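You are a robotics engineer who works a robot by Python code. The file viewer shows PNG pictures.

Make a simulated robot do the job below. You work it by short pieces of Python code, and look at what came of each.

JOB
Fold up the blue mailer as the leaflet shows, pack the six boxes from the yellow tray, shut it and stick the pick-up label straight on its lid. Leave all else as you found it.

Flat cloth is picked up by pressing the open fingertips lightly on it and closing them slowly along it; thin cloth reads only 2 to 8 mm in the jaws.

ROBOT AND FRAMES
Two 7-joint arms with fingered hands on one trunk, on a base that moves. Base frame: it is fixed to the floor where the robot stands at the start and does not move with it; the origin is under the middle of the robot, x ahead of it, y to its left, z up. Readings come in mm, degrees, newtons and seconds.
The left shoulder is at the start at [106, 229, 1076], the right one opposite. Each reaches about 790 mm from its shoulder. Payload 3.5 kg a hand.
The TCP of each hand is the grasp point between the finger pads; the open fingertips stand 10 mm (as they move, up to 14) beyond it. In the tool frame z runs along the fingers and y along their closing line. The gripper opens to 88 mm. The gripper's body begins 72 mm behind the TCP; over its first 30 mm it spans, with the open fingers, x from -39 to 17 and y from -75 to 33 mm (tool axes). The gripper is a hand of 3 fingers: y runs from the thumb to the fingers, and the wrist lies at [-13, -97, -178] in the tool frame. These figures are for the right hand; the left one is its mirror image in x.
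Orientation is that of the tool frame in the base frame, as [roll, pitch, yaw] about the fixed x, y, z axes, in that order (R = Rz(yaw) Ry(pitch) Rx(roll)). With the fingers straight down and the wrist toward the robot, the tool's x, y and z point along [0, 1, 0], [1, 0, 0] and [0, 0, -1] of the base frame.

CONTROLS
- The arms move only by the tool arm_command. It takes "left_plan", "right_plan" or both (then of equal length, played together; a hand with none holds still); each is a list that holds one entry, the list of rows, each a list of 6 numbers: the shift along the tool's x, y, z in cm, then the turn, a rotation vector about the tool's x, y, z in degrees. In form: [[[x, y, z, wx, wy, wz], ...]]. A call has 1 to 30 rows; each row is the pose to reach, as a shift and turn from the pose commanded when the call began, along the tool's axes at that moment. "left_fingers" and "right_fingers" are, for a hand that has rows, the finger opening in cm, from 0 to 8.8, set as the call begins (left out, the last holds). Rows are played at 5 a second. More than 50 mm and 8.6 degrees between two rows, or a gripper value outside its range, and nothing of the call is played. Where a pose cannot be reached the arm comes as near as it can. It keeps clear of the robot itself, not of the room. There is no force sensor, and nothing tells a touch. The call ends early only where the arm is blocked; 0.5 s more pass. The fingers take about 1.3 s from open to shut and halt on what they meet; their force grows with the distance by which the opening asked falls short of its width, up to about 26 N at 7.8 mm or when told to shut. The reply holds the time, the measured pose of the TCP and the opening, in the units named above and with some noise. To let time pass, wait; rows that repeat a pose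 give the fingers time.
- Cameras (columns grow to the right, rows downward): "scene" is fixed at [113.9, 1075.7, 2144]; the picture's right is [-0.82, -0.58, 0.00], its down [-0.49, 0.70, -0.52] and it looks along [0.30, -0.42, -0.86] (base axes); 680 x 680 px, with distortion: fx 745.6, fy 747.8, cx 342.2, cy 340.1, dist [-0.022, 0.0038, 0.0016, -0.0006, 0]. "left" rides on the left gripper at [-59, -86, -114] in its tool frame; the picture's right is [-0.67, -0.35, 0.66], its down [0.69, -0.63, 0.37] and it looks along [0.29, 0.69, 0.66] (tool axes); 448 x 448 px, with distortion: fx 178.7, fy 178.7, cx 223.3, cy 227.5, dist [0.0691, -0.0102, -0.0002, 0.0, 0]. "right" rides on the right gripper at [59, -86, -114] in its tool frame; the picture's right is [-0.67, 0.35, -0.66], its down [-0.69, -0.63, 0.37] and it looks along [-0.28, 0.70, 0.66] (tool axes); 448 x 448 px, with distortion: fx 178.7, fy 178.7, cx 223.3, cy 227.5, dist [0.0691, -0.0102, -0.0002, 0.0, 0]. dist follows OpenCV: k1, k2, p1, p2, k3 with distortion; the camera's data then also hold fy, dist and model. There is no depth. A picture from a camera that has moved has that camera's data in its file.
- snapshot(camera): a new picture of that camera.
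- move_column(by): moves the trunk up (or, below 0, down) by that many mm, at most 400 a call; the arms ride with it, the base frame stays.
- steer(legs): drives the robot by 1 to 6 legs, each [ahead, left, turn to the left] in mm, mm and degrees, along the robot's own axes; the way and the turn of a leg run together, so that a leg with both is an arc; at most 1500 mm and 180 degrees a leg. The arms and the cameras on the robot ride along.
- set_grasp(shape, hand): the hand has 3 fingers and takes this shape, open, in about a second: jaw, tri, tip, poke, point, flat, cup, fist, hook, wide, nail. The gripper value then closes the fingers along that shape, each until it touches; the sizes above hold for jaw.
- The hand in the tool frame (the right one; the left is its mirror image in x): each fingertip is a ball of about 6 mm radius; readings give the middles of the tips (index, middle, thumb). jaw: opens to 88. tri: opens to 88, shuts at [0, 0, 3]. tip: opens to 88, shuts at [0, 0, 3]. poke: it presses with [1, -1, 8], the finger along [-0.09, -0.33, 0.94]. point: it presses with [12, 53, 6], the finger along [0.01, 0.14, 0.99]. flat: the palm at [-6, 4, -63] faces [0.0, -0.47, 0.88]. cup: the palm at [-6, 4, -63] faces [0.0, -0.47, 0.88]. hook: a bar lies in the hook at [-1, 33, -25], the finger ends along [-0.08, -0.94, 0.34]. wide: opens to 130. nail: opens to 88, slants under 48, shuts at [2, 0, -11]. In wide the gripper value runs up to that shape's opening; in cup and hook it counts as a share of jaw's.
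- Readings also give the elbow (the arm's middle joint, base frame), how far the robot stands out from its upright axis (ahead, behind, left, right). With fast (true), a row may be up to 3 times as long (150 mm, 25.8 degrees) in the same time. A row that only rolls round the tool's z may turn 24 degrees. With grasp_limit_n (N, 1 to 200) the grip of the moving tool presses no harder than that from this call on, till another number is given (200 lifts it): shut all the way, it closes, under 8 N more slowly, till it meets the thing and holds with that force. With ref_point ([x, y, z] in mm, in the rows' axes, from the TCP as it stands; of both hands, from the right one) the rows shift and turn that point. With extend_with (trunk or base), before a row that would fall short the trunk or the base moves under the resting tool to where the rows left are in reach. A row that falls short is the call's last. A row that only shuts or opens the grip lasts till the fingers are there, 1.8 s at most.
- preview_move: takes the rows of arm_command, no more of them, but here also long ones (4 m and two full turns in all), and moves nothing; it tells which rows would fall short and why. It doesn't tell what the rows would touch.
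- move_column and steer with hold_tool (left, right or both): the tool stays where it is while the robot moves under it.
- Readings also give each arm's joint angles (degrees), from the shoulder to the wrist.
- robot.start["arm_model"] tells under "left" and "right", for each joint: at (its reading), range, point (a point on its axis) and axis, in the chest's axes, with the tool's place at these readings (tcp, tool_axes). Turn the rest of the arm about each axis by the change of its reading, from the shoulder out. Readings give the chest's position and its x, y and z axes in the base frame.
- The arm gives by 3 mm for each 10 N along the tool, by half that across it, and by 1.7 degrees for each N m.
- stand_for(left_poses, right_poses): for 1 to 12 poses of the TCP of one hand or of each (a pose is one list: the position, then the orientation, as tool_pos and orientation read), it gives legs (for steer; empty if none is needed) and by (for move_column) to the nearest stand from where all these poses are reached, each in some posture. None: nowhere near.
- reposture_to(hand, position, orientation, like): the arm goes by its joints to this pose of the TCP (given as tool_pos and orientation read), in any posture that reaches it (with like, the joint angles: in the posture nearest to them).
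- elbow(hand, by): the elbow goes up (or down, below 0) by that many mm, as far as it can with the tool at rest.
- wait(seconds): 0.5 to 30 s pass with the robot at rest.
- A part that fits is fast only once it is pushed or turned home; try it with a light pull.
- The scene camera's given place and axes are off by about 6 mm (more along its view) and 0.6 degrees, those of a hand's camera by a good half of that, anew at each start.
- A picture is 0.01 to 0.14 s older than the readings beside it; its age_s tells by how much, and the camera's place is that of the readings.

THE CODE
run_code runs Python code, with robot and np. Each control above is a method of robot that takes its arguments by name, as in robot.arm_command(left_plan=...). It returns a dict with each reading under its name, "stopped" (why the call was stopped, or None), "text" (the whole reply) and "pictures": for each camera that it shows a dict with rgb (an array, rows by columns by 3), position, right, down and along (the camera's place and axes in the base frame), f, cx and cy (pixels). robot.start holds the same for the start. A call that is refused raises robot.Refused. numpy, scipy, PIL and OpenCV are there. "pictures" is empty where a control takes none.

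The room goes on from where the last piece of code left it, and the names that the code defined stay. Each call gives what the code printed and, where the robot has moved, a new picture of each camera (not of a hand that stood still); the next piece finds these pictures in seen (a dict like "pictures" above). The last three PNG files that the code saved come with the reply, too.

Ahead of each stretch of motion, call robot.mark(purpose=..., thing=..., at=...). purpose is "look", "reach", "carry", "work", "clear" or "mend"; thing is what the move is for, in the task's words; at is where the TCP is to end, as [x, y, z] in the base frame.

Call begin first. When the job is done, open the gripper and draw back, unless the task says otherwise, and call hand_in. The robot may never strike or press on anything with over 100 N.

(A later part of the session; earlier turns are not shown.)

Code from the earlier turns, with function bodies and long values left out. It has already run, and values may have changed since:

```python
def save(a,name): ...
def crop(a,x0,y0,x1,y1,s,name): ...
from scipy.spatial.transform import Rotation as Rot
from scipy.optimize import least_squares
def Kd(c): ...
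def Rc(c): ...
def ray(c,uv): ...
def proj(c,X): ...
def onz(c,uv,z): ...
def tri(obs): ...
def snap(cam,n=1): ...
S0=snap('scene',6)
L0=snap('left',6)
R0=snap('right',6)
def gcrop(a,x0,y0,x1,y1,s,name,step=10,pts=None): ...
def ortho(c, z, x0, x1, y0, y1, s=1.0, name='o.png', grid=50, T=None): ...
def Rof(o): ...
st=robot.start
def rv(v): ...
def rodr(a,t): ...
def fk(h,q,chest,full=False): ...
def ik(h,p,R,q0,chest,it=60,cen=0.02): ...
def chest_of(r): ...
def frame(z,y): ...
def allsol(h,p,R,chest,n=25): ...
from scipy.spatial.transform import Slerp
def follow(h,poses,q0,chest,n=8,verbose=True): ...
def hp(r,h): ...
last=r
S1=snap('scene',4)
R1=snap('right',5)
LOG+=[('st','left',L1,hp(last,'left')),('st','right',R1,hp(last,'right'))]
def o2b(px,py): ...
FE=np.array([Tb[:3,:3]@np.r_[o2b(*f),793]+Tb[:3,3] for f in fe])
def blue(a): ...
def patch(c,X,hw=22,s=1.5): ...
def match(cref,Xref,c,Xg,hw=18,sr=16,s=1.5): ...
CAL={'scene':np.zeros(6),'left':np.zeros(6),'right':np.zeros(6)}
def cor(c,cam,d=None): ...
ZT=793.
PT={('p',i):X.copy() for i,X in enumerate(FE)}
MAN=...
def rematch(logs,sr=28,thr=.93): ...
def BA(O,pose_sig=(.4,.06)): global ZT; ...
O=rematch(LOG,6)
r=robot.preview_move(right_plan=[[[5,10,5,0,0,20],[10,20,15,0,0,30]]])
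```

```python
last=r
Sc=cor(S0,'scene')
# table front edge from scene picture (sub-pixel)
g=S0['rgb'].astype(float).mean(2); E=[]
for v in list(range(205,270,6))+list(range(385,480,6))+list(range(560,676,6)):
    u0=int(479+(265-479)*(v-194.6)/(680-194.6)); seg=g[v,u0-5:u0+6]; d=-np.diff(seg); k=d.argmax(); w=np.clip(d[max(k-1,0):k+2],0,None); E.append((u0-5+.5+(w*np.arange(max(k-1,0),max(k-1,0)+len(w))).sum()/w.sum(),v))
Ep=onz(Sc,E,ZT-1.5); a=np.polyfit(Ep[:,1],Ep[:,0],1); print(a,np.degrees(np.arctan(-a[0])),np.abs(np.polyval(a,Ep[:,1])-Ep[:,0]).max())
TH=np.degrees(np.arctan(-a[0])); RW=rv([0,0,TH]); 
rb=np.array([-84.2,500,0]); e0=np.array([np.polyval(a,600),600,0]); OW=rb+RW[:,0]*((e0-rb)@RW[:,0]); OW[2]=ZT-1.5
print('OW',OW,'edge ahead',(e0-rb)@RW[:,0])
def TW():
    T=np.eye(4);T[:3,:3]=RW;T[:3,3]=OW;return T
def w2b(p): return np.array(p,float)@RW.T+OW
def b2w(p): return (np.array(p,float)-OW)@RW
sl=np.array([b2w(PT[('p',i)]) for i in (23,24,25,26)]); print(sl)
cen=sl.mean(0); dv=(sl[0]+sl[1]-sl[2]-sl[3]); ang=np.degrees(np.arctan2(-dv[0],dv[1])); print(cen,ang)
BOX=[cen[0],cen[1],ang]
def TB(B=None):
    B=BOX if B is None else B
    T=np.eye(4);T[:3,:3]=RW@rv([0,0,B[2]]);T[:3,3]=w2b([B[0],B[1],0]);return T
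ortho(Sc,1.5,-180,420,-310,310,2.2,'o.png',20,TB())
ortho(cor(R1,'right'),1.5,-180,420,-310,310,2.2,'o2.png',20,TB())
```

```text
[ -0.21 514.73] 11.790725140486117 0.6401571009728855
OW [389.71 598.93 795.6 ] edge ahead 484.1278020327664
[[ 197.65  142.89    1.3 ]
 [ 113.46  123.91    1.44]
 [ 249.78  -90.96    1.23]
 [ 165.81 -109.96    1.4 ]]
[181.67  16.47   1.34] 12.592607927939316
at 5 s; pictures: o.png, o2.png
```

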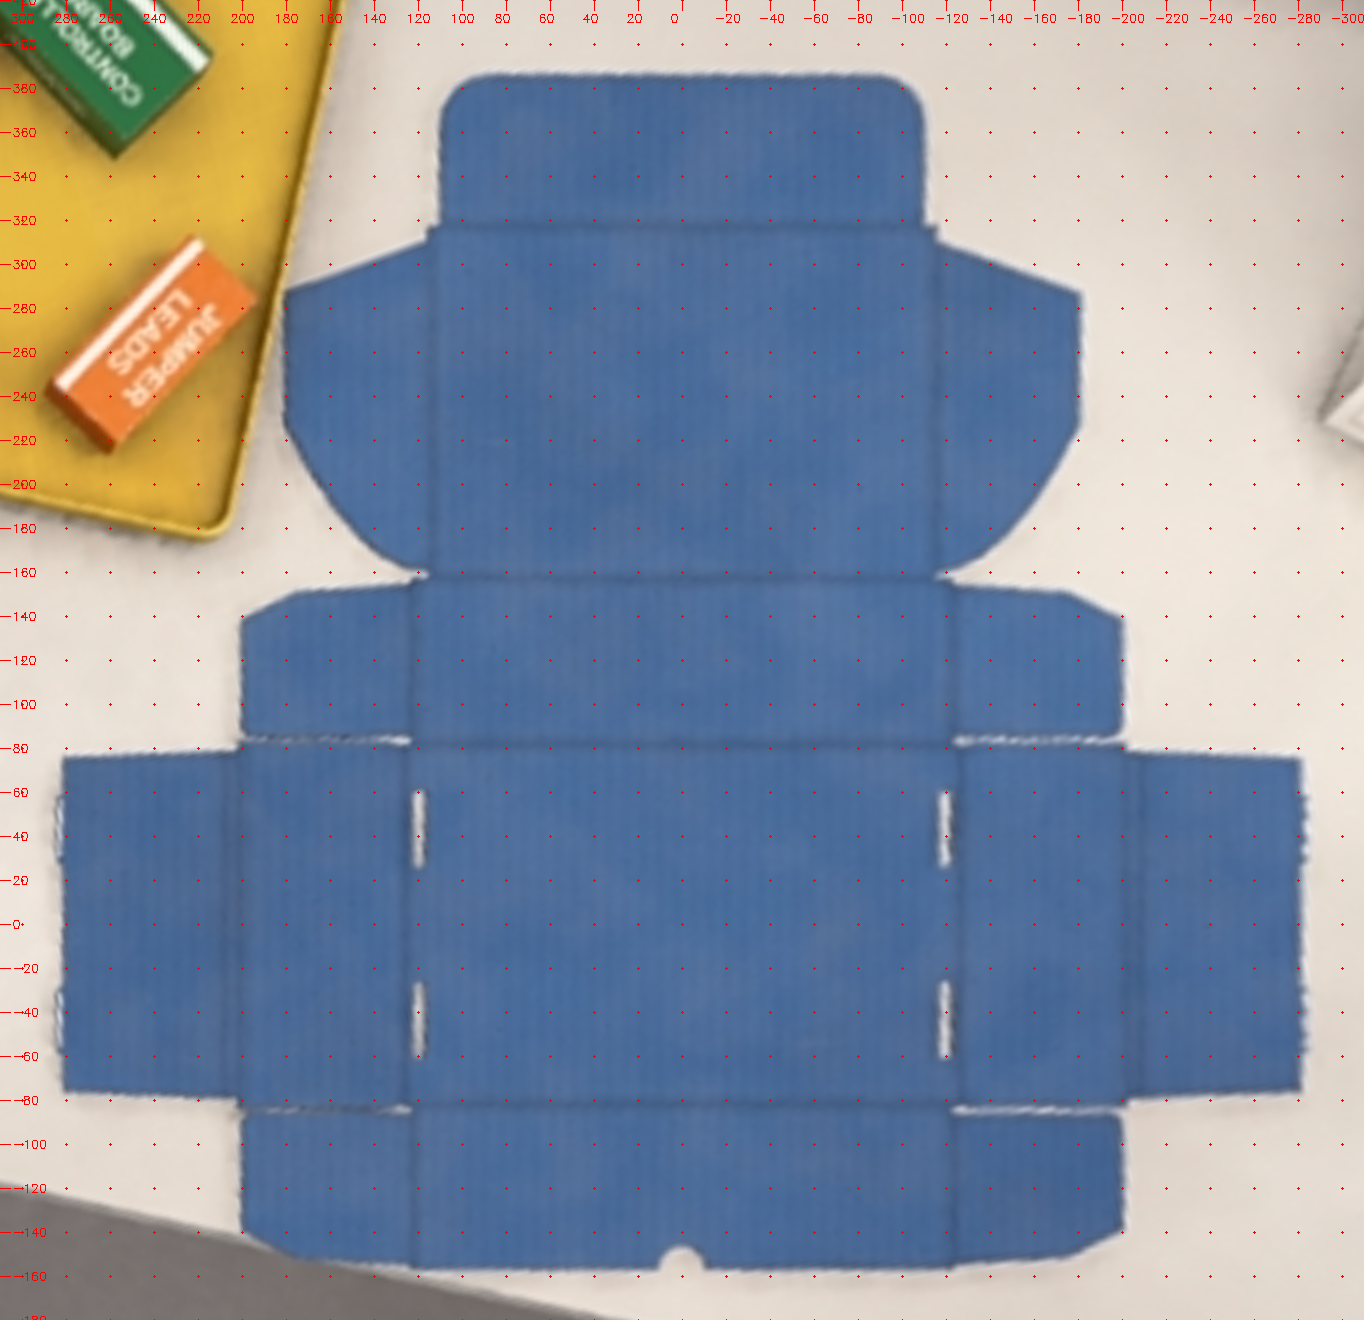

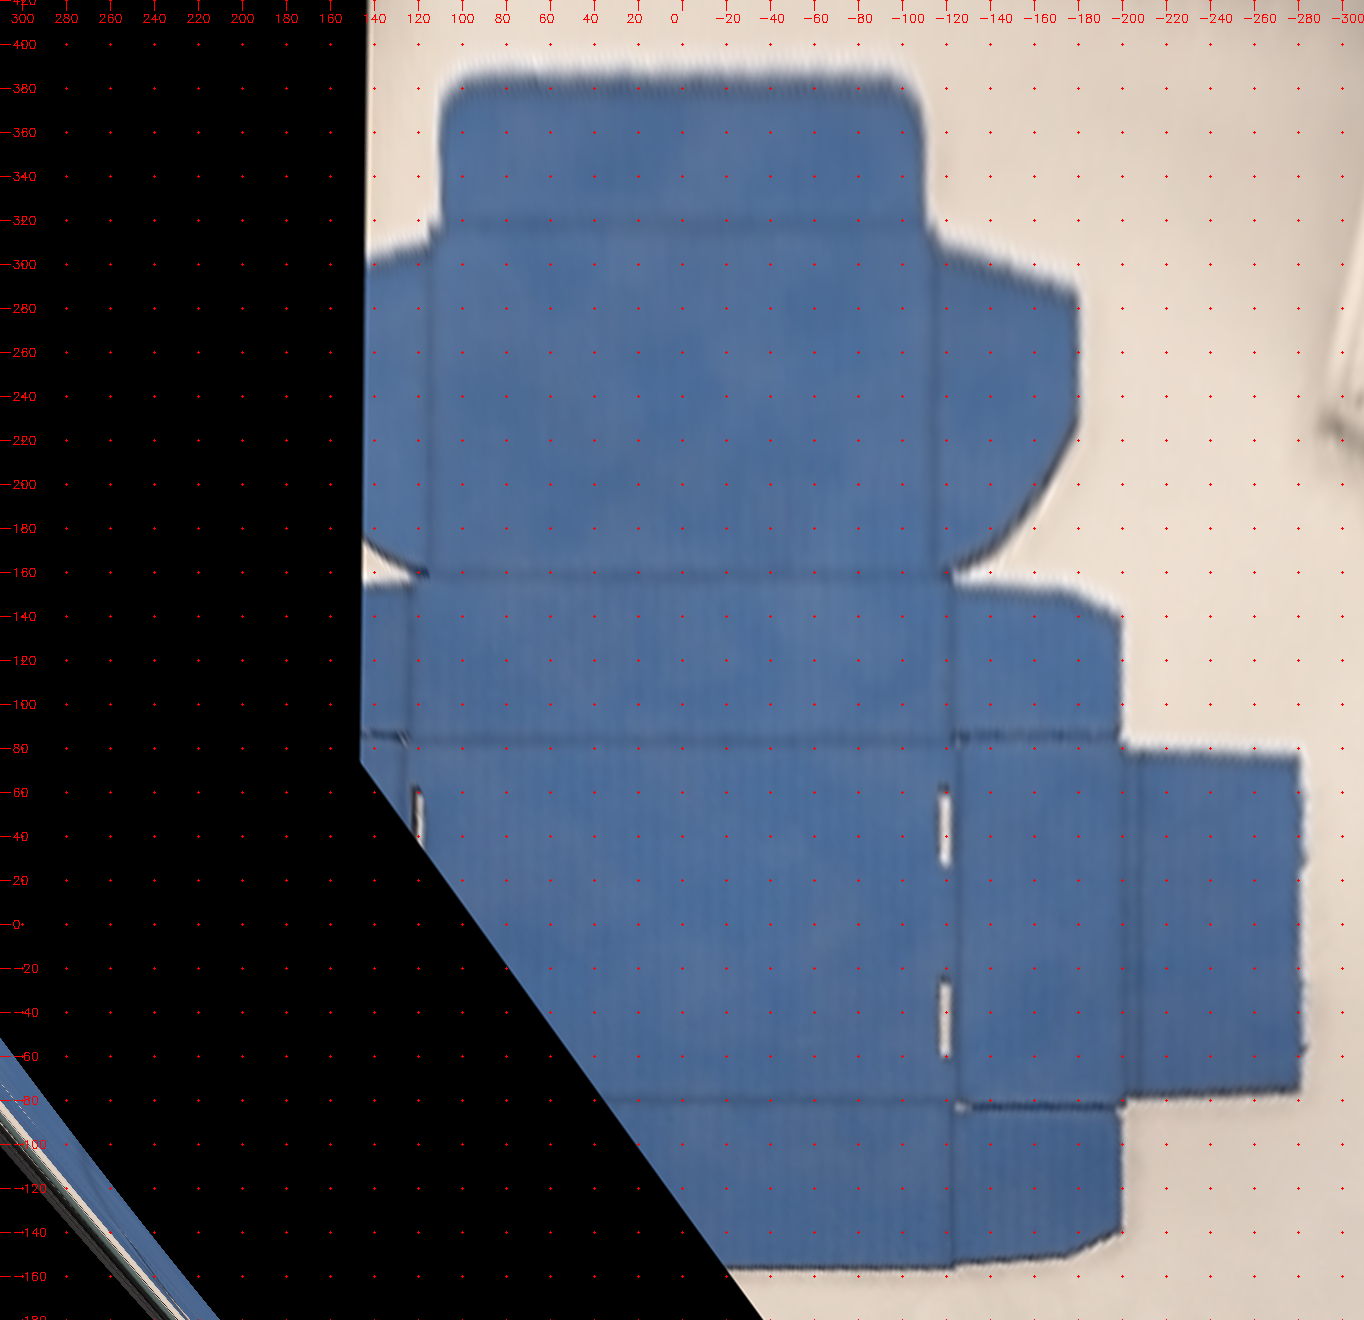

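```python
CMD={}
def meas(h,r=None):
    r=last if r is None else r
    p,R=hp(r,h); return b2w(p),RW.T@R
def sync(*hs):
    for h in hs: CMD[h]=meas(h)
def tips(h,r=None):
    r=last if r is None else r
    p,R=meas(h,r); return np.array(r[h+'_fingertips'])@R.T+p
def chW(r=None):
    c=chest_of(last if r is None else r); return (b2w(c[0]),RW.T@c[1])
def oriB(R): return Rot.from_matrix(RW@R).as_euler('xyz',degrees=True).tolist()
def ang(Ra,Rb): return np.degrees(Rot.from_matrix(Ra.T@Rb).magnitude())
def dense(way,blend=0,step=2.):
    # way: list of (p,R); returns finely sampled path with corners rounded
    P=[way[0][0]];Q=[Rot.from_matrix(way[0][1]).as_quat()]
    for (p0,R0_),(p1,R1) in zip(way,way[1:]):
        n=max(1,int(np.ceil(max(np.linalg.norm(np.array(p1)-p0),ang(R0_,R1)*4)/step))); sl=Slerp([0,1],Rot.from_matrix([R0_,R1]))
        for t in np.linspace(0,1,n+1)[1:]:
            P.append(np.array(p0)*(1-t)+np.array(p1)*t);q=sl(t).as_quat();Q.append(q if q@Q[-1]>0 else -q)
    A=np.c_[np.array(P,float),np.array(Q)]; k=min(int(blend/step),len(A)-1)
    if k>0:
        Ap=np.r_[2*A[0]-A[k:0:-1],A,2*A[-1]-A[-2:-k-2:-1]]; w=np.hanning(2*k+3)[1:-1];w/=w.sum()
        A=np.array([np.convolve(Ap[:,i],w,'valid') for i in range(7)]).T
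    return A
def sample(A,v=35,w=7.,n=None):
    Rr=Rot.from_quat(A[:,3:]); dp=np.linalg.norm(np.diff(A[:,:3],axis=0),axis=1); da=np.degrees((Rr[:-1].inv()*Rr[1:]).magnitude())
    s=np.r_[0,np.cumsum(np.maximum(dp/v,da/w)+1e-9)]; L=s[-1]
    if n is None: n=max(1,int(np.ceil(L+(1.2 if L>1.5 else 0))))
    wt=np.ones(n)
    if n>=3: wt[0]=.5;wt[-1]=.35
    if n>=6: wt[1]=.9;wt[-2]=.8
    t=np.cumsum(wt)/wt.sum()*L
    B=np.array([np.interp(t,s,A[:,i]) for i in range(7)]).T
    return [(b[:3],Rot.from_quat(b[3:]).as_matrix()) for b in B]
def path(h,way,v=35,w=7.,blend=0,n=None,start=None):
    return sample(dense([CMD[h] if start is None else start]+[(np.array(p,float),R) for p,R in way],blend),v,w,n)
def rows(h,ps):
    p0,R0_=CMD[h]; return [[float(x) for x in np.r_[R0_.T@(p-p0)/10,Rot.from_matrix(R0_.T@R).as_rotvec(degrees=True)].round(3)] for p,R in ps]
def report(hs):
    for h in hs:
        p,R=meas(h); s='%s W%s gap %.1f q%s'%(h,p.round(1),last[h+'_finger_gap'],np.round(last[h+'_joint angles']).astype(int))
        if h in CMD: s+=' dev %s rot %s'%((p-CMD[h][0]).round(1),Rot.from_matrix(R@CMD[h][1].T).as_rotvec(degrees=True).round(1))
        print(s); print('    tipsW',tips(h).round(1).tolist(),'tool',last[h+'_fingertips'])
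def preview(left=None,right=None):
    k={}
    if left: k['left_plan']=[rows('left',left[:30])]
    if right: k['right_plan']=[rows('right',right[:30])]
    t=robot.preview_move(**k)['text']; print(' | '.join(l for l in t.split('\n') if 'fingertips' not in l)); return t
def play(left=None,right=None,lf=None,rf=None,quiet=False,**kw):
    global last
    pl={h:list(p) for h,p in(('left',left),('right',right)) if p}; n=max(len(p) for p in pl.values())
    for p in pl.values(): p+= [p[-1]]*(n-len(p))
    for i in range(0,n,30):
        k=dict(kw)
        for h,p in pl.items(): k[h+'_plan']=[rows(h,p[i:i+30])]
        if i==0:
            if lf is not None:k['left_fingers']=lf/10
            if rf is not None:k['right_fingers']=rf/10
        last=robot.arm_command(**k)
        for h,p in pl.items(): CMD[h]=p[i:i+30][-1]
        ex=[l for l in last['text'].split('\n') if not any(l.startswith(a) for a in('time','left_','right_','trunk travel','robot x','stands out','chest '))]
        if last['stopped'] or ex: print('STOPPED' if last['stopped'] else 'note',last['stopped'],ex)
        if last['stopped']: report(pl); raise RuntimeError('stopped')
    if not quiet: report(pl)
    return last
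def mark(purpose,thing,p): robot.mark(purpose=purpose,thing=thing,at=[float(x) for x in w2b(p).round()])
def bx(p,R=None,B=None):
    B=BOX if B is None else B; Z=rv([0,0,B[2]]); q=Z@np.array(p,float)+[B[0],B[1],0]
    return q if R is None else (q,Z@R)
def down(yaw): return frame([0,0,-1],[np.cos(np.radians(yaw)),np.sin(np.radians(yaw)),0])
def lev(yaw): R=down(yaw); return R@rv([-1.2,0,0])
print(lev(0)@np.array([[5,49,1.9],[-8.7,50.3,2.9],[.6,-49.7,.6]]).T)
BF=[40,0,0]
def lidpose(al,dl,r=158,Yt=135,tilt=0,yaw=0,gap=56,B=BF):
    a=np.radians(al); er=np.array([np.cos(a),0,np.sin(a)]); n=np.array([-np.sin(a),0,np.cos(a)]); d=np.radians(dl)
    R=frame(np.array([0,-1,0])-n*np.tan(np.radians(tilt))+er*np.tan(np.radians(yaw)),-n*np.cos(d)+er*np.sin(d))
    tip=np.array([82,Yt,1])+er*r-n*7
    return bx(tip-R@np.array([-5,gap/2+6,2]),R,B)
pr=[('pre',*bx([-25,-15,100],down(30))),('on',*bx([-25,-15,10],down(30))),('drag',*bx([-25,-15,10],down(30),BF)),('rock',*bx([-30,-15,15],rv([0,-18,0])@down(30),BF)),('y90',*bx([-10,-40,10],down(90),BF)),
 ('earF',*bx([-100,-190,40],down(45),BF)),('earB',*bx([100,-190,40],down(90),BF)),('side',*bx([0,-130,100],down(90),BF))]
o=follow('right',pr,[59,64,-41,119,118,-79,50],chW()); qR=o[0][1]
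pl=[('pre',lidpose(10,35,tilt=10,yaw=15)[0]+[-20,80,60],lidpose(10,35,tilt=10,yaw=15)[1]),('l10',*lidpose(10,35,tilt=10,yaw=15)),('l60',*lidpose(60,15)),('l90',*lidpose(90,0)),('l120',*lidpose(120,-20))]
o=follow('left',pl,[57,39,-23,72,90,-53,108],chW()); qL=o[0][1]; print([p[1].round() for p in pl])
```

```text
[[ 49.03  50.35 -49.68]
 [  5.    -8.7    0.6 ]
 [ -0.87  -1.85  -1.64]]
Traceback (most recent call last):
  File "code15", line 83, in <module>
    o=follow('right',pr,[59,64,-41,119,118,-79,50],chW()); qR=o[0][1]
                                                   ~~~^^
  File "code15", line 12, in chW
    c=chest_of(last if r is None else r); return (b2w(c[0]),RW.T@c[1])
  File "code7", line 29, in chest_of
    def chest_of(r): return (np.array(r['chest position'],float),Rot.from_matrix(np.array(r['chest axes']).T).as_matrix())
                                      ~^^^^^^^^^^^^^^^^^^
KeyError: 'chest position'
at 5 s; pictures: none, as the robot has not moved
```

```python
last=robot.wait(seconds=0.5)
o=follow('right',pr,[59,64,-41,119,118,-79,50],chW()); qR=o[0][1]
pl=[('pre',lidpose(10,35,tilt=10,yaw=15)[0]+[-20,80,60],lidpose(10,35,tilt=10,yaw=15)[1]),('l10',*lidpose(10,35,tilt=10,yaw=15)),('l60',*lidpose(60,15)),('l90',*lidpose(90,0)),('l120',*lidpose(120,-20))]
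o=follow('left',pl,[57,39,-23,72,90,-53,108],chW()); qL=o[0][1]; print([p[1].round() for p in pl])
```

```text
pre      [ 87.  35. -49.  77.  89. -82.  37.] err 0.0 0.0 [ -81. -292.  209.]
  on       [ 78.  31. -50.  75.  79. -73.  32.] err 0.0 0.0 [ -95. -289.  156.]
  drag     [ 76.  45. -62. 117.  69. -89.  84.] err 0.0 0.0 [-114. -356.  166.]
  rock     [ 60.  38. -54. 126.  44. -99.  81.] err 0.0 0.0 [-153. -350.   87.]
  y90      [ 71.  45. -50.  97. 112. -80. -10.] err 0.0 0.0 [-125. -367.  152.]
  earF     [ 37.  74. -21. 137.  89. -76.  41.] err 0.0 0.0 [-274. -506.  175.]
  earB     [  70.   40.  -22.   62.  123. -114.  -28.] err 0.0 0.0 [-119. -354.  151.]
  side     [  68.   53.  -31.   98.  129. -101.   -6.] err 0.0 0.0 [-144. -408.  173.]
  pre      [ 58.  38.  -8.  72.  92. -72. 110.] err 0.0 0.0 [-162.  383.   99.]
  l10      [ 59.  24.  -6.  64.  77. -66. 104.] err 0.0 0.0 [-149.  311.   72.]
  l60      [ 49.  26.   3.  83. 101. -67.  72.] err 0.0 0.0 [-188.  342.   42.]
  l90      [ 36.  28.   3. 104. 101. -57.  61.] err 0.0 0.0 [-251.  365.    8.]
  l120     [ 21.  25.   4. 117. 106. -51.  44.] err 0.0 0.0 [-331.  367.  -22.]
[array([232., 207., 102.]), array([252., 127.,  42.]), array([173., 137., 138.]), array([ 95., 137., 154.]), array([ 16., 137., 131.])]
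at 5 s; pictures: scene
```

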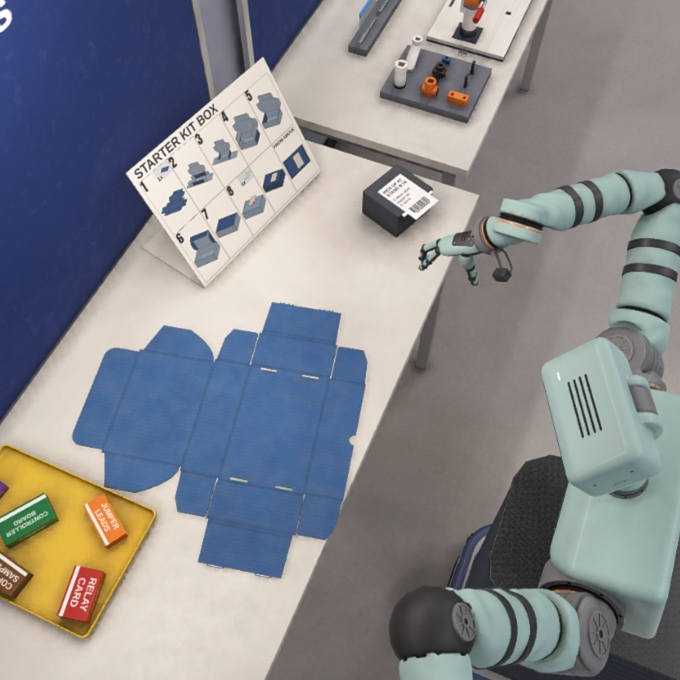

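```python
def repost(h,p,R,like):
    global last
    last=robot.reposture_to(hand=h,position=[float(x) for x in w2b(p)],orientation=oriB(R),like=[float(x) for x in like])
    CMD[h]=(np.array(p,float),R); print('stopped',last['stopped'],'t',last['time']); report([h])
p,R=bx([-25,-15,100],lev(30)); mark('reach','blue mailer',p); repost('right',p,R,qR)
p,R=pl[0][1]+[-20,20,50],pl[0][2]; mark('reach','blue mailer lid',p); repost('left',p,R,qL)
print(last['text'])
```

```text
stopped None t 9.7
right W[160.3  -3.1 101.4] gap 87.8 q[ 87  36 -49  80  88 -82  38] dev [-0.2  0.6  1.4] rot [-0.1  0.1  0.1]
    tipsW [[193.0, 33.9, 100.4], [203.2, 24.7, 99.4], [123.4, -36.3, 99.9]] tool [[5.0, 49.0, 1.9], [-8.7, 50.3, 2.9], [0.6, -49.7, 0.6]]
stopped None t 16.3
left W[213.  227.2 152.3] gap 87.7 q[ 63  62 -31  82 109 -56 114] dev [0.5 0.5 0.2] rot [-0.1  0.1  0.2]
    tipsW [[248.8, 239.3, 121.1], [240.3, 237.5, 110.8], [180.5, 212.0, 187.1]] tool [[-4.7, 48.7, 2.4], [8.7, 49.9, 3.0], [0.3, -50.0, 1.1]]
time: 16.3
left_tool_pos: [551.8, 864.9, 947.9]
left_orientation: [-99.7, 44.5, -158.4]
left_finger_gap: 87.7
left_shape: jaw
left_fingertips: [[-4.7, 48.7, 2.4], [8.7, 49.9, 3.0], [0.3, -50.0, 1.1]]
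left_joint angles: [63.2, 61.5, -31.2, 81.5, 108.9, -55.5, 113.8]
left_elbow: [117.4, 1011.3, 976.9]
right_tool_pos: [547.4, 628.7, 896.9]
right_orientation: [179.0, 0.0, 144.5]
right_finger_gap: 87.8
right_shape: jaw
right_fingertips: [[5.0, 49.0, 1.9], [-8.7, 50.3, 2.9], [0.6, -49.7, 0.6]]
right_joint angles: [86.7, 35.8, -48.8, 80.1, 88.2, -81.8, 38.4]
right_elbow: [371.0, 287.8, 1002.8]
trunk travel left (down, up): [-138.0, 317.0]
robot x, y, heading: [-84.2, 499.9, 12.1]
stands out: [747.0, 235.0, 526.0, 380.0]
chest position: [-33.5, 515.4, 1052.7]
chest axes: [[0.9421, 0.2052, -0.2652], [-0.2131, 0.977, -0.0009], [0.2589, 0.0573, 0.9642]]
at 16 s; pictures: scene, right, left
```

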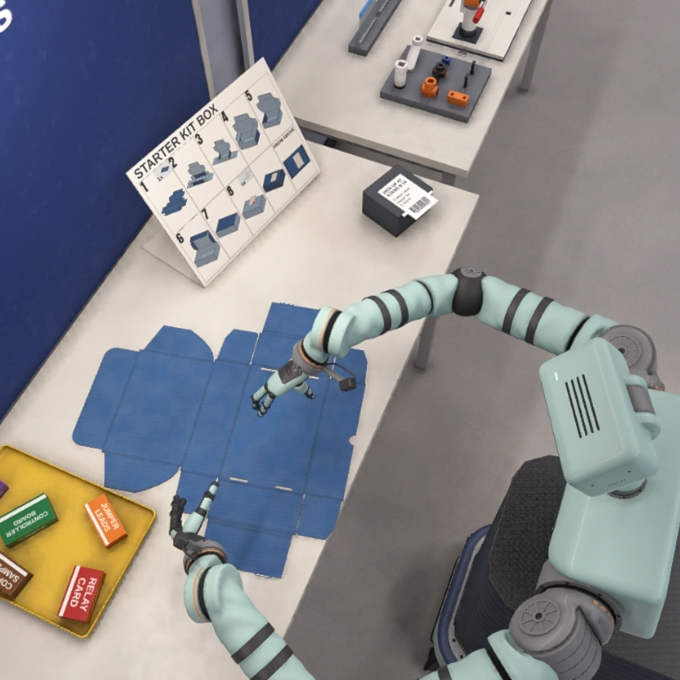

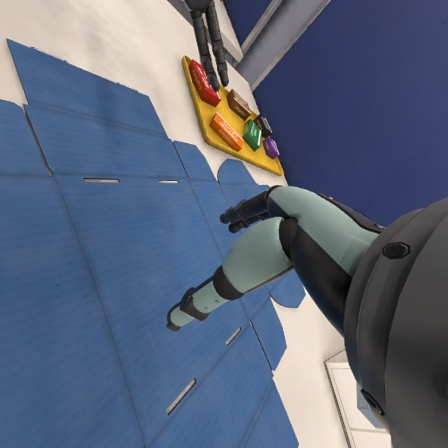

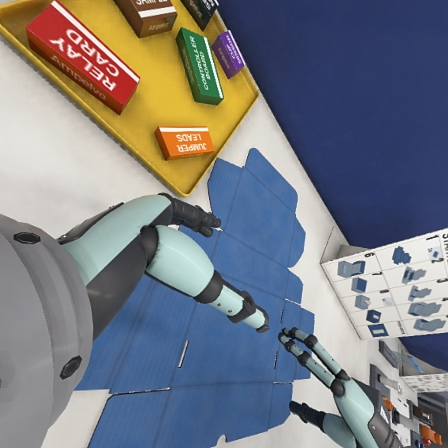

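```python
L2=snap('left',4);R2=snap('right',4);S2=snap('scene',3)
LOG+=[('pre','left',L2,hp(last,'left')),('pre','right',R2,hp(last,'right'))]
O=rematch(LOG,9,.94);BA(O+MAN)
O=rematch(LOG,4,.94);BA(O+MAN)
for cam,c in(('left',L2),('right',R2),('scene',S2)):
    T_=w2b(np.r_[tips('left'),tips('right')]); print(cam,proj(cor(c,cam),T_).round(1).tolist())
T_=w2b(np.r_[tips('left'),tips('right')])
gcrop(L2['rgb'],170,180,370,448,5,'l0.png',10,proj(cor(L2,'left'),T_))
gcrop(R2['rgb'],150,0,300,340,4,'r0.png',10,proj(cor(R2,'right'),T_))
gcrop(S2['rgb'],150,340,370,570,5,'s0.png',10,proj(cor(S2,'scene'),T_))
```

```text
start left 18; start right 0; st left 11; st right 14; pre left 0; pre right 9; scene 33 rms 0.21; left 22 rms 0.17; left 11 rms 0.41; right 15 rms 0.15; right 9 rms 0.13; right 3 rms 0.19; 
 {'scene': [2.17, -4.51, 6.64, -0.58, 0.1, -0.1], 'left': [-2.67, 4.66, -0.47, 0.18, 0.07, 0.22], 'right': [2.89, 0.31, 4.78, -0.04, -0.02, -0.35]} ZT 798.1 +- 2.8 [3.96 4.76 3.61 0.17 0.15 0.12 2.27 2.   2.07 0.12 0.14 0.11 2.29 1.76 2.25 0.14 0.18 0.1 ]
start left 18; start right 0; st left 10; st right 13; pre left 0; pre right 8; scene 32 rms 0.09; left 22 rms 0.18; left 10 rms 0.15; right 14 rms 0.13; right 8 rms 0.06; right 3 rms 0.19; 
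 {'scene': [2.17, -4.17, 6.5, -0.58, 0.1, -0.1], 'left': [-2.6, 4.87, -0.47, 0.18, 0.05, 0.21], 'right': [2.86, 0.17, 4.58, -0.04, -0.02, -0.35]} ZT 798.2 +- 2.8 [3.96 4.69 3.6  0.17 0.15 0.12 2.26 2.   2.06 0.12 0.14 0.11 2.28 1.75 2.23 0.14 0.18 0.1 ]
left [[218.0, 218.0], [209.7, 226.5], [262.7, 313.1], [284.3, 336.5], [288.4, 331.1], [296.3, 406.5]]
right [[227.1, 81.7], [218.3, 85.9], [233.5, -18.1], [228.9, 221.0], [237.4, 230.0], [181.5, 323.5]]
scene [[177.9, 494.1], [183.9, 497.0], [215.4, 481.8], [262.3, 410.2], [259.6, 404.3], [312.6, 392.3]]
at 16 s; pictures: l0.png, r0.png, s0.png
```

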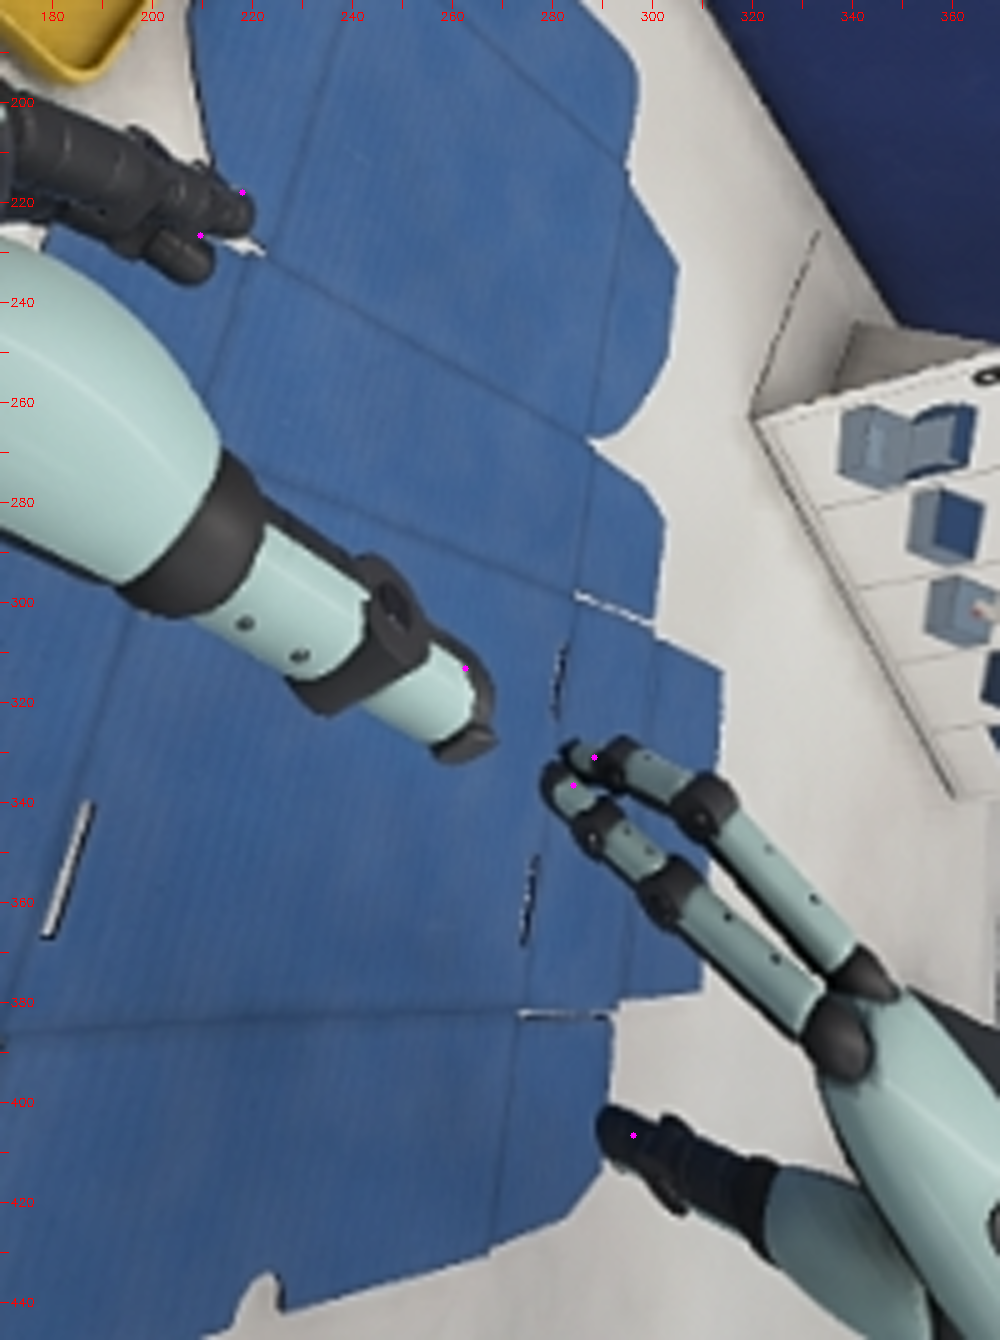

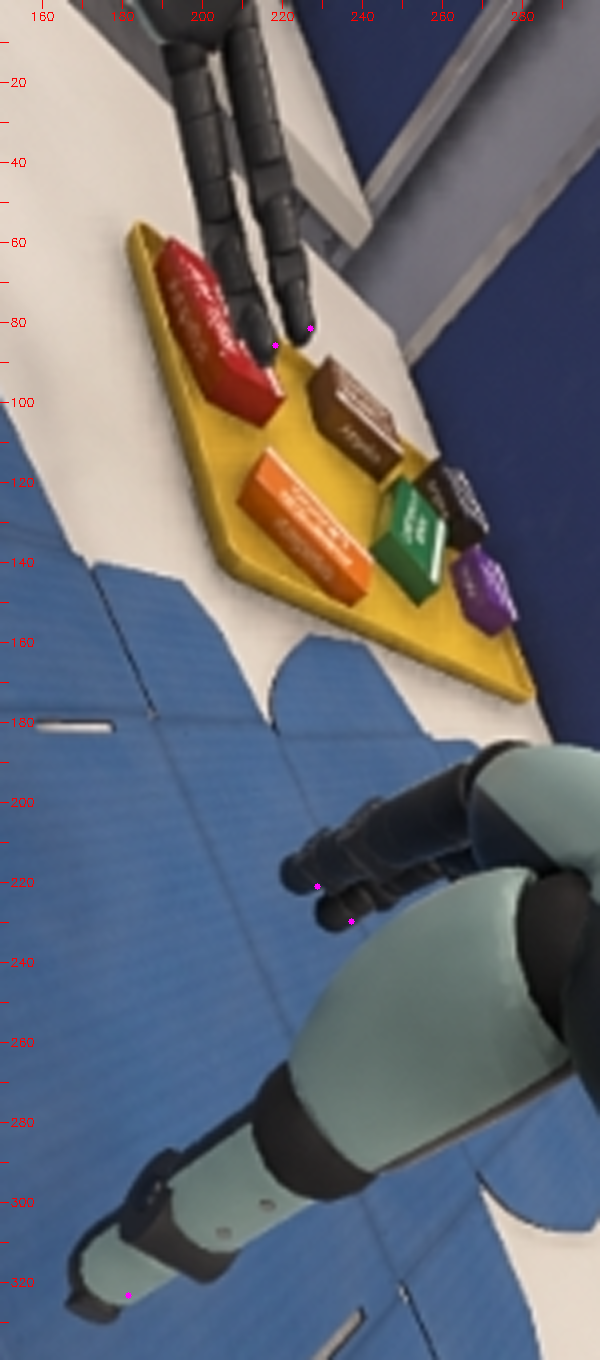

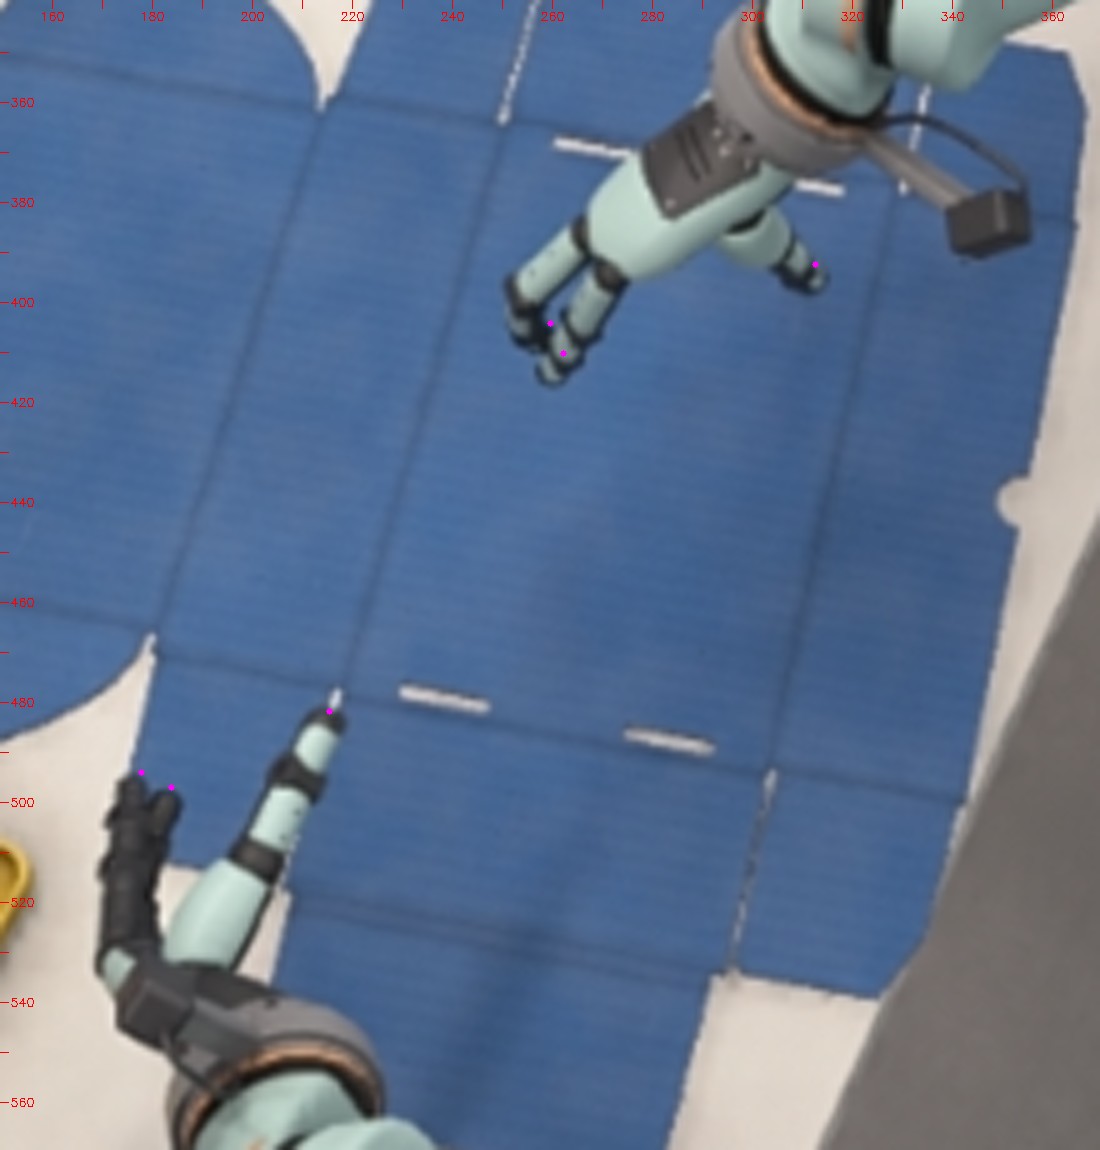

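```python
FIX=[]
def addfix(cam,c,Xs,uvs,sig):
    for X,uv in zip(Xs,uvs):
        if uv is not None: FIX.append((cam,c,np.array(X),np.array(uv,float),sig))
addfix('left',L2,T_,[(215,221.5),(207,231),(259.5,321.5),(283,337),(286,332),(294,405.5)],.9)
addfix('right',R2,T_,[(224,81.5),(215,86),None,(225,217.5),(234,227.5),(176.5,318.5)],.9)
addfix('scene',S0,T_,[(176,497.5),(182.5,500),(214.5,485),(260.3,413),None,(312,395)],.7)
def BA(O,pose_sig=(.4,.06),zprior=None):
    global ZT
    keys=[k for k in PT if sum(o[2]==k for o in O)>1]; O=[o for o in O if o[2] in keys]
    pics=list({id(o[1]):(o[0],o[1]) for o in O}.values()); pi={id(p[1]):i for i,p in enumerate(pics)}
    x0=np.r_[CAL['scene'],CAL['left'],CAL['right'],ZT,np.zeros(6*len(pics)),np.concatenate([PT[k] for k in keys])]
    ki={k:i for i,k in enumerate(keys)}; n0=19+6*len(pics)
    grp=[[o for o in O if pi[id(o[1])]==i] for i in range(len(pics))]
    def res(x,det=False):
        d={'scene':x[:6],'left':x[6:12],'right':x[12:18]};X=x[n0:].reshape(-1,3);out=[]
        for i,(cam,c) in enumerate(pics):
            e=x[19+6*i:25+6*i]; cc=cor(c,cam,d[cam]+(e if cam!='scene' else 0)); g=grp[i]
            rr=(proj(cc,X[[ki[o[2]] for o in g]])-np.array([o[3] for o in g]))
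            if det: print(cam,len(g),'rms %.2f'%np.sqrt((rr**2).mean()),end='; ')
            out.append((rr/np.array([o[4] for o in g])[:,None]).ravel()); out.append(e/np.repeat(pose_sig,3))
        for key in dict.fromkeys(id(f[1]) for f in FIX):
            g=[f for f in FIX if id(f[1])==key]; rr=proj(cor(g[0][1],g[0][0],d[g[0][0]]),[f[2] for f in g])-np.array([f[3] for f in g])
            if det: print('\n fix',g[0][0],rr.round(1).tolist(),end='')
            out.append((rr/np.array([f[4] for f in g])[:,None]).ravel())
        out+=[x[:6]/np.array([5,5,8,.5,.5,.5]),x[6:12]/np.repeat([3,.3],3),x[12:18]/np.repeat([3,.3],3)]
        out.append(np.array([(X[ki[k],2]-x[18])/.7 for k in keys if k[0]=='p']))
        if zprior: out.append(np.array([(x[18]-zprior[0])/zprior[1]]))
        return np.concatenate(out)
    s=least_squares(res,x0,loss='soft_l1',f_scale=1.5,x_scale='jac',max_nfev=40);x=s.x;res(x,True)
    CAL['scene'],CAL['left'],CAL['right']=x[:6],x[6:12],x[12:18];ZT=x[18]
    for k in keys: PT[k]=x[n0:].reshape(-1,3)[ki[k]]
    sd=np.sqrt(np.diag(np.linalg.inv(s.jac.T@s.jac)))
    print('\n',{k:v.round(2).tolist() for k,v in CAL.items()},'ZT %.1f +- %.1f'%(ZT,sd[18]))
BA(O+MAN); O=rematch(LOG,10,.94);BA(O+MAN); O=rematch(LOG,4,.94);BA(O+MAN)
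```

```text
scene 32 rms 0.10; left 22 rms 0.19; left 10 rms 0.14; right 14 rms 0.15; right 8 rms 0.10; right 3 rms 0.22; 
 fix left [[1.3, 0.8], [1.2, -0.4], [-0.6, -3.7], [-0.5, 1.2], [0.7, 0.8], [0.4, 2.0]]
 fix right [[0.3, -0.3], [0.6, -0.6], [0.3, 1.4], [-0.2, 0.3], [0.3, -0.7]]
 fix scene [[0.7, -0.4], [0.2, 0.0], [-0.4, -0.0], [0.8, -0.2], [-0.6, -0.1]]
 {'scene': [4.38, -12.05, 7.08, -0.71, 0.11, -0.05], 'left': [-0.57, 0.42, -3.3, 0.14, 0.01, 0.25], 'right': [6.44, 2.08, 2.12, -0.13, -0.01, -0.28]} ZT 801.1 +- 0.9
start left 18; start right 0; st left 11; st right 14; pre left 13; pre right 9; scene 33 rms 0.20; left 22 rms 0.22; left 11 rms 0.43; right 15 rms 0.20; left 13 rms 0.29; right 9 rms 0.18; right 3 rms 0.20; 
 fix left [[1.1, 1.3], [1.0, 0.0], [-1.1, -3.5], [-0.5, 1.5], [0.7, 1.0], [0.6, 2.3]]
 fix right [[0.2, -0.4], [0.6, -0.7], [0.2, 1.3], [-0.3, 0.2], [0.5, -1.1]]
 fix scene [[0.3, -0.2], [-0.2, 0.2], [-0.6, -0.0], [0.5, -0.1], [-0.8, -0.1]]
 {'scene': [1.59, -7.5, 9.13, -0.53, 0.24, -0.01], 'left': [-0.14, 0.24, -3.8, 0.22, -0.05, 0.33], 'right': [6.52, 1.93, 1.68, -0.2, -0.02, -0.27]} ZT 801.4 +- 0.7
start left 18; start right 0; st left 10; st right 14; pre left 13; pre right 9; scene 32 rms 0.15; left 22 rms 0.23; left 10 rms 0.18; right 15 rms 0.17; left 13 rms 0.27; right 9 rms 0.34; right 3 rms 0.21; 
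 fix left [[1.1, 1.3], [1.0, -0.0], [-1.1, -3.5], [-0.5, 1.4], [0.7, 1.0], [0.6, 2.3]]
 fix right [[0.3, -0.4], [0.6, -0.7], [0.2, 1.3], [-0.3, 0.2], [0.4, -1.0]]
 fix scene [[0.3, -0.2], [-0.2, 0.2], [-0.6, 0.0], [0.5, -0.1], [-0.8, -0.2]]
 {'scene': [1.46, -8.01, 9.46, -0.56, 0.24, -0.02], 'left': [-0.12, 0.2, -3.79, 0.2, -0.06, 0.33], 'right': [6.57, 2.0, 1.83, -0.18, -0.04, -0.28]} ZT 801.4 +- 0.7
at 16 s; pictures: none, as the robot has not moved
```

```python
Sc=cor(S0,'scene'); ZTAB=ZT-1.8
Ep=onz(Sc,E,ZTAB); a=np.polyfit(Ep[:,1],Ep[:,0],1); TH=np.degrees(np.arctan(-a[0])); RW=rv([0,0,TH])
e0=np.array([np.polyval(a,600),600,0]); OW=rb+RW[:,0]*((e0-rb)@RW[:,0]); OW[2]=ZTAB; print(TH,OW)
sl=np.array([b2w(onz(Sc,proj(S0,FE[i]),ZT)[0]) for i in (23,24,25,26)]); cen=sl.mean(0); dv=(sl[0]+sl[1]-sl[2]-sl[3]); BOX=[cen[0],cen[1],np.degrees(np.arctan2(-dv[0],dv[1]))]; print(BOX)
ortho(Sc,1.8,-180,420,-310,310,2.2,'o.png',20,TB())
sync('left','right')
def lev(yaw): return down(yaw)@rv([-1.1,0,0])
p,R=bx([-25,-15,1.8+6+1.8-1.0],lev(30))
ps=path('right',[(p+[0,0,6],R)],v=28)+[(p+[0,0,2],R),(p,R)]
mark('reach','blue mailer',p); preview(right=ps); play(right=ps)
```

```text
11.654663252035427 [390.71 597.96 799.65]
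[np.float64(181.1191252189383), np.float64(12.721494369335058), np.float64(12.590435075638323)]
every row is in reach
note None ["right joints allow a turn about the tool's z of: [120.0, -60.0]"]
right W[160.4  -8.1  12.2] gap 87.7 q[ 78  34 -50  79  78 -72  33] dev [ 0.4 -0.8  3.6] rot [ 0.2 -0.4 -0. ]
    tipsW [[193.1, 28.7, 11.5], [203.3, 19.5, 10.6], [123.4, -41.3, 10.2]] tool [[5.0, 49.0, 1.9], [-8.7, 50.3, 2.9], [0.6, -49.7, 0.6]]
at 18 s; pictures: scene, right, o.png
```

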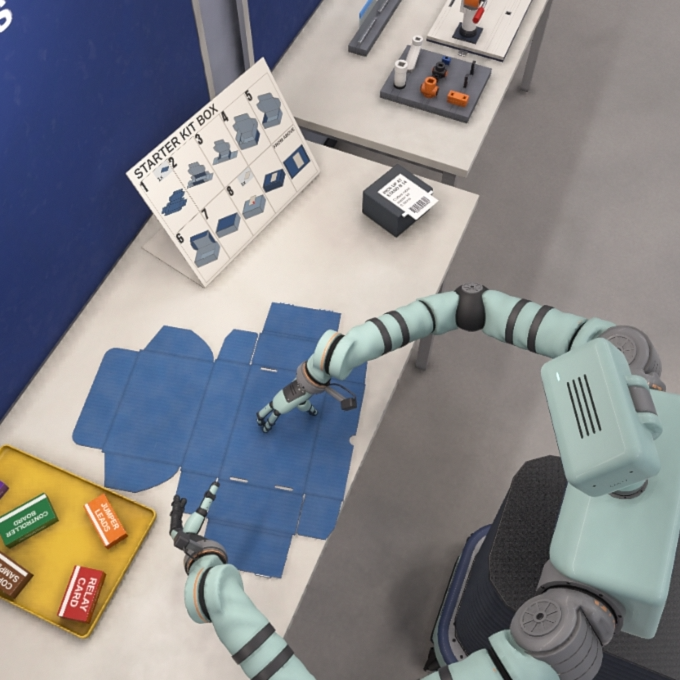

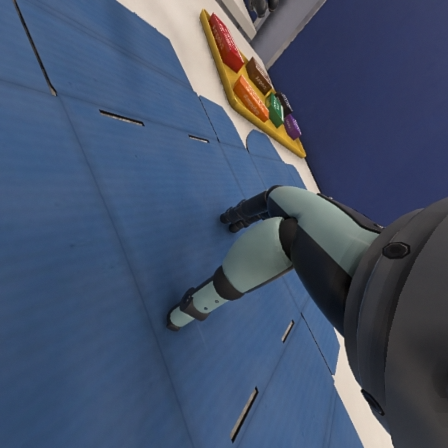

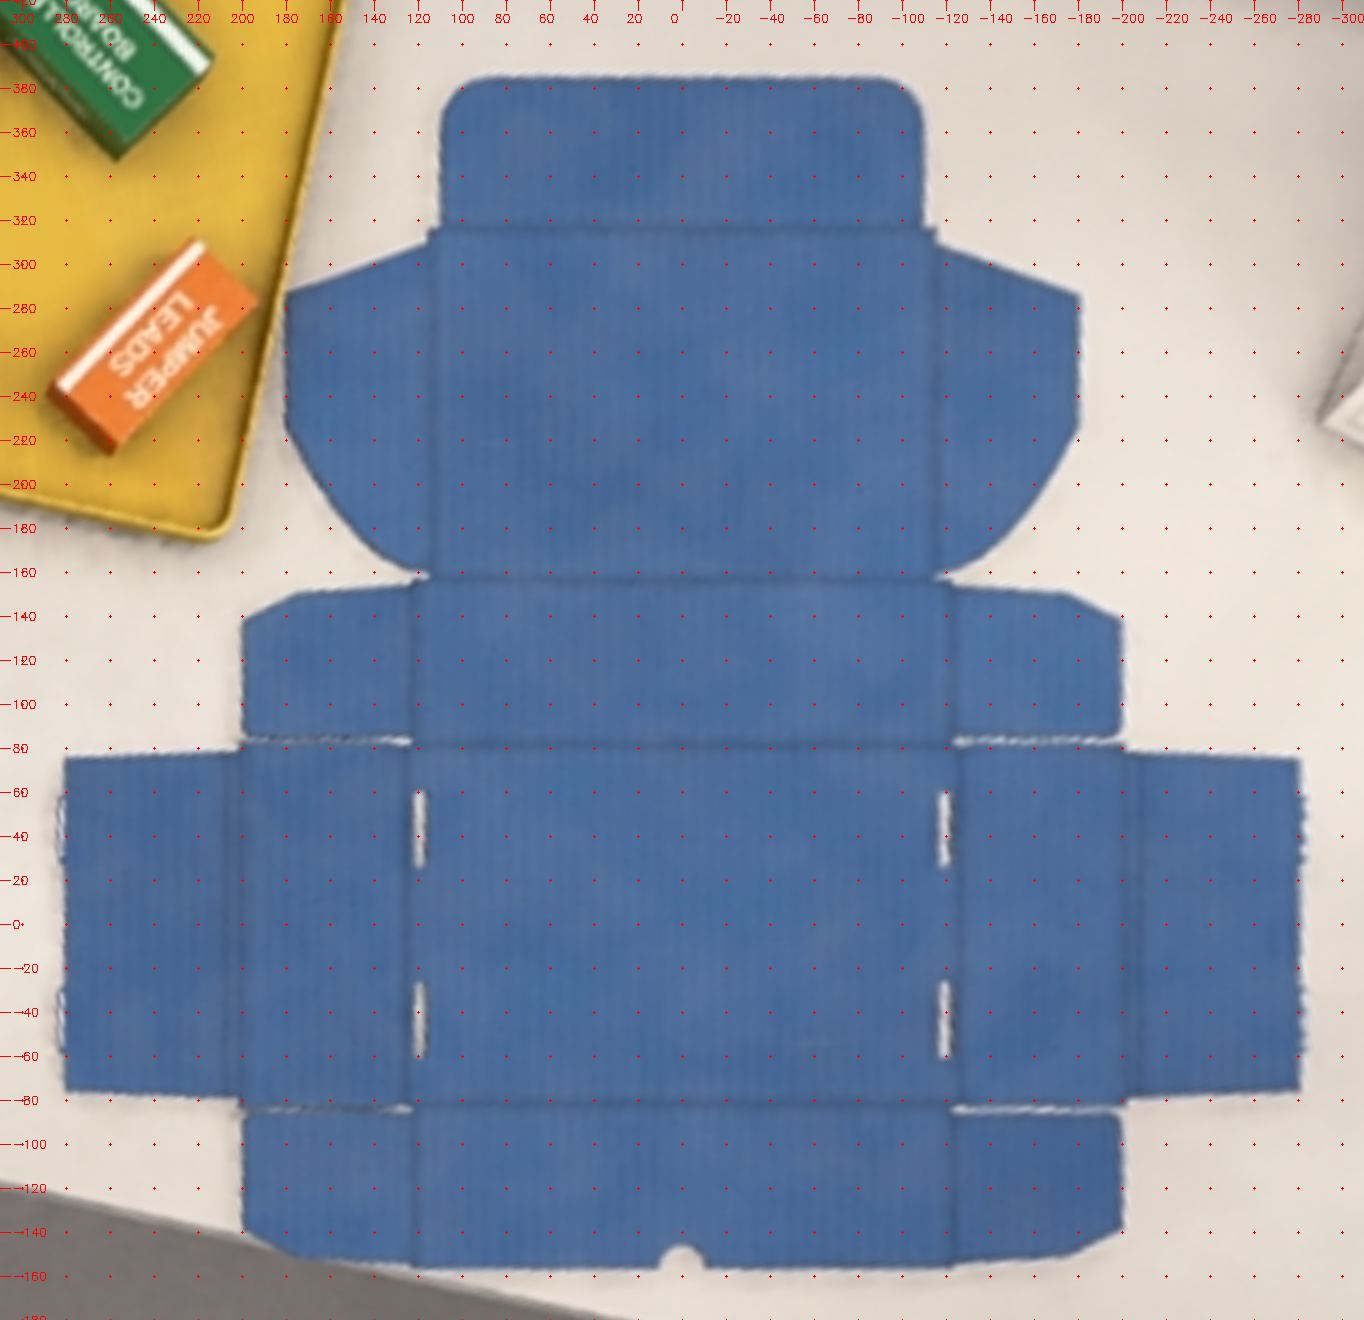

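```python
IGN=('time','left_','right_','trunk travel','robot x','stands out','chest ','right joints allow','left joints allow')
def play(left=None,right=None,lf=None,rf=None,quiet=False,**kw):
    global last
    pl={h:list(p) for h,p in(('left',left),('right',right)) if p}; n=max(len(p) for p in pl.values())
    for p in pl.values(): p+= [p[-1]]*(n-len(p))
    for i in range(0,n,30):
        k=dict(kw)
        for h,p in pl.items(): k[h+'_plan']=[rows(h,p[i:i+30])]
        if i==0:
            if lf is not None:k['left_fingers']=lf/10
            if rf is not None:k['right_fingers']=rf/10
        last=robot.arm_command(**k)
        for h,p in pl.items(): CMD[h]=p[i:i+30][-1]
        ex=[l for l in last['text'].split('\n') if not l.startswith(IGN)]
        if last['stopped'] or ex: print('STOPPED' if last['stopped'] else 'note',last['stopped'],ex)
        if last['stopped']: report(pl); raise RuntimeError('stopped')
    if not quiet: print('t',last['time'],'rows',n); report(pl)
    return last
def lev(yaw): return down(yaw)@rv([-1.3,0,0])
ZH=10.2
B0=list(BOX)
way=[bx([-25,-15,ZH],lev(30),np.array(B0)*(1-t)+np.array(BF)*t) for t in np.linspace(0,1,8)]
ps=path('right',way,v=18)
mark('carry','blue mailer',ps[-1][0]); preview(right=ps); play(right=ps)
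S=cor(snap('scene',2),'scene'); ortho(S,1.8,-180,420,-310,310,2.2,'o.png',20,TB(BF))
```

```text
every row is in reach
t 20.2 rows 10
right W[ 15.9 -15.8  10.9] gap 82.9 q[ 70  42 -55 119  68 -95  82] dev [ 0.9 -0.8  0.7] rot [ 0.2 -0.5  0. ]
    tipsW [[55.9, 13.1, 10.5], [64.8, 1.7, 9.4], [-27.2, -39.5, 8.1]] tool [[5.0, 49.0, 1.9], [-9.3, 51.0, 3.1], [1.1, -49.2, 1.2]]
at 20 s; pictures: scene, right, o.png
```

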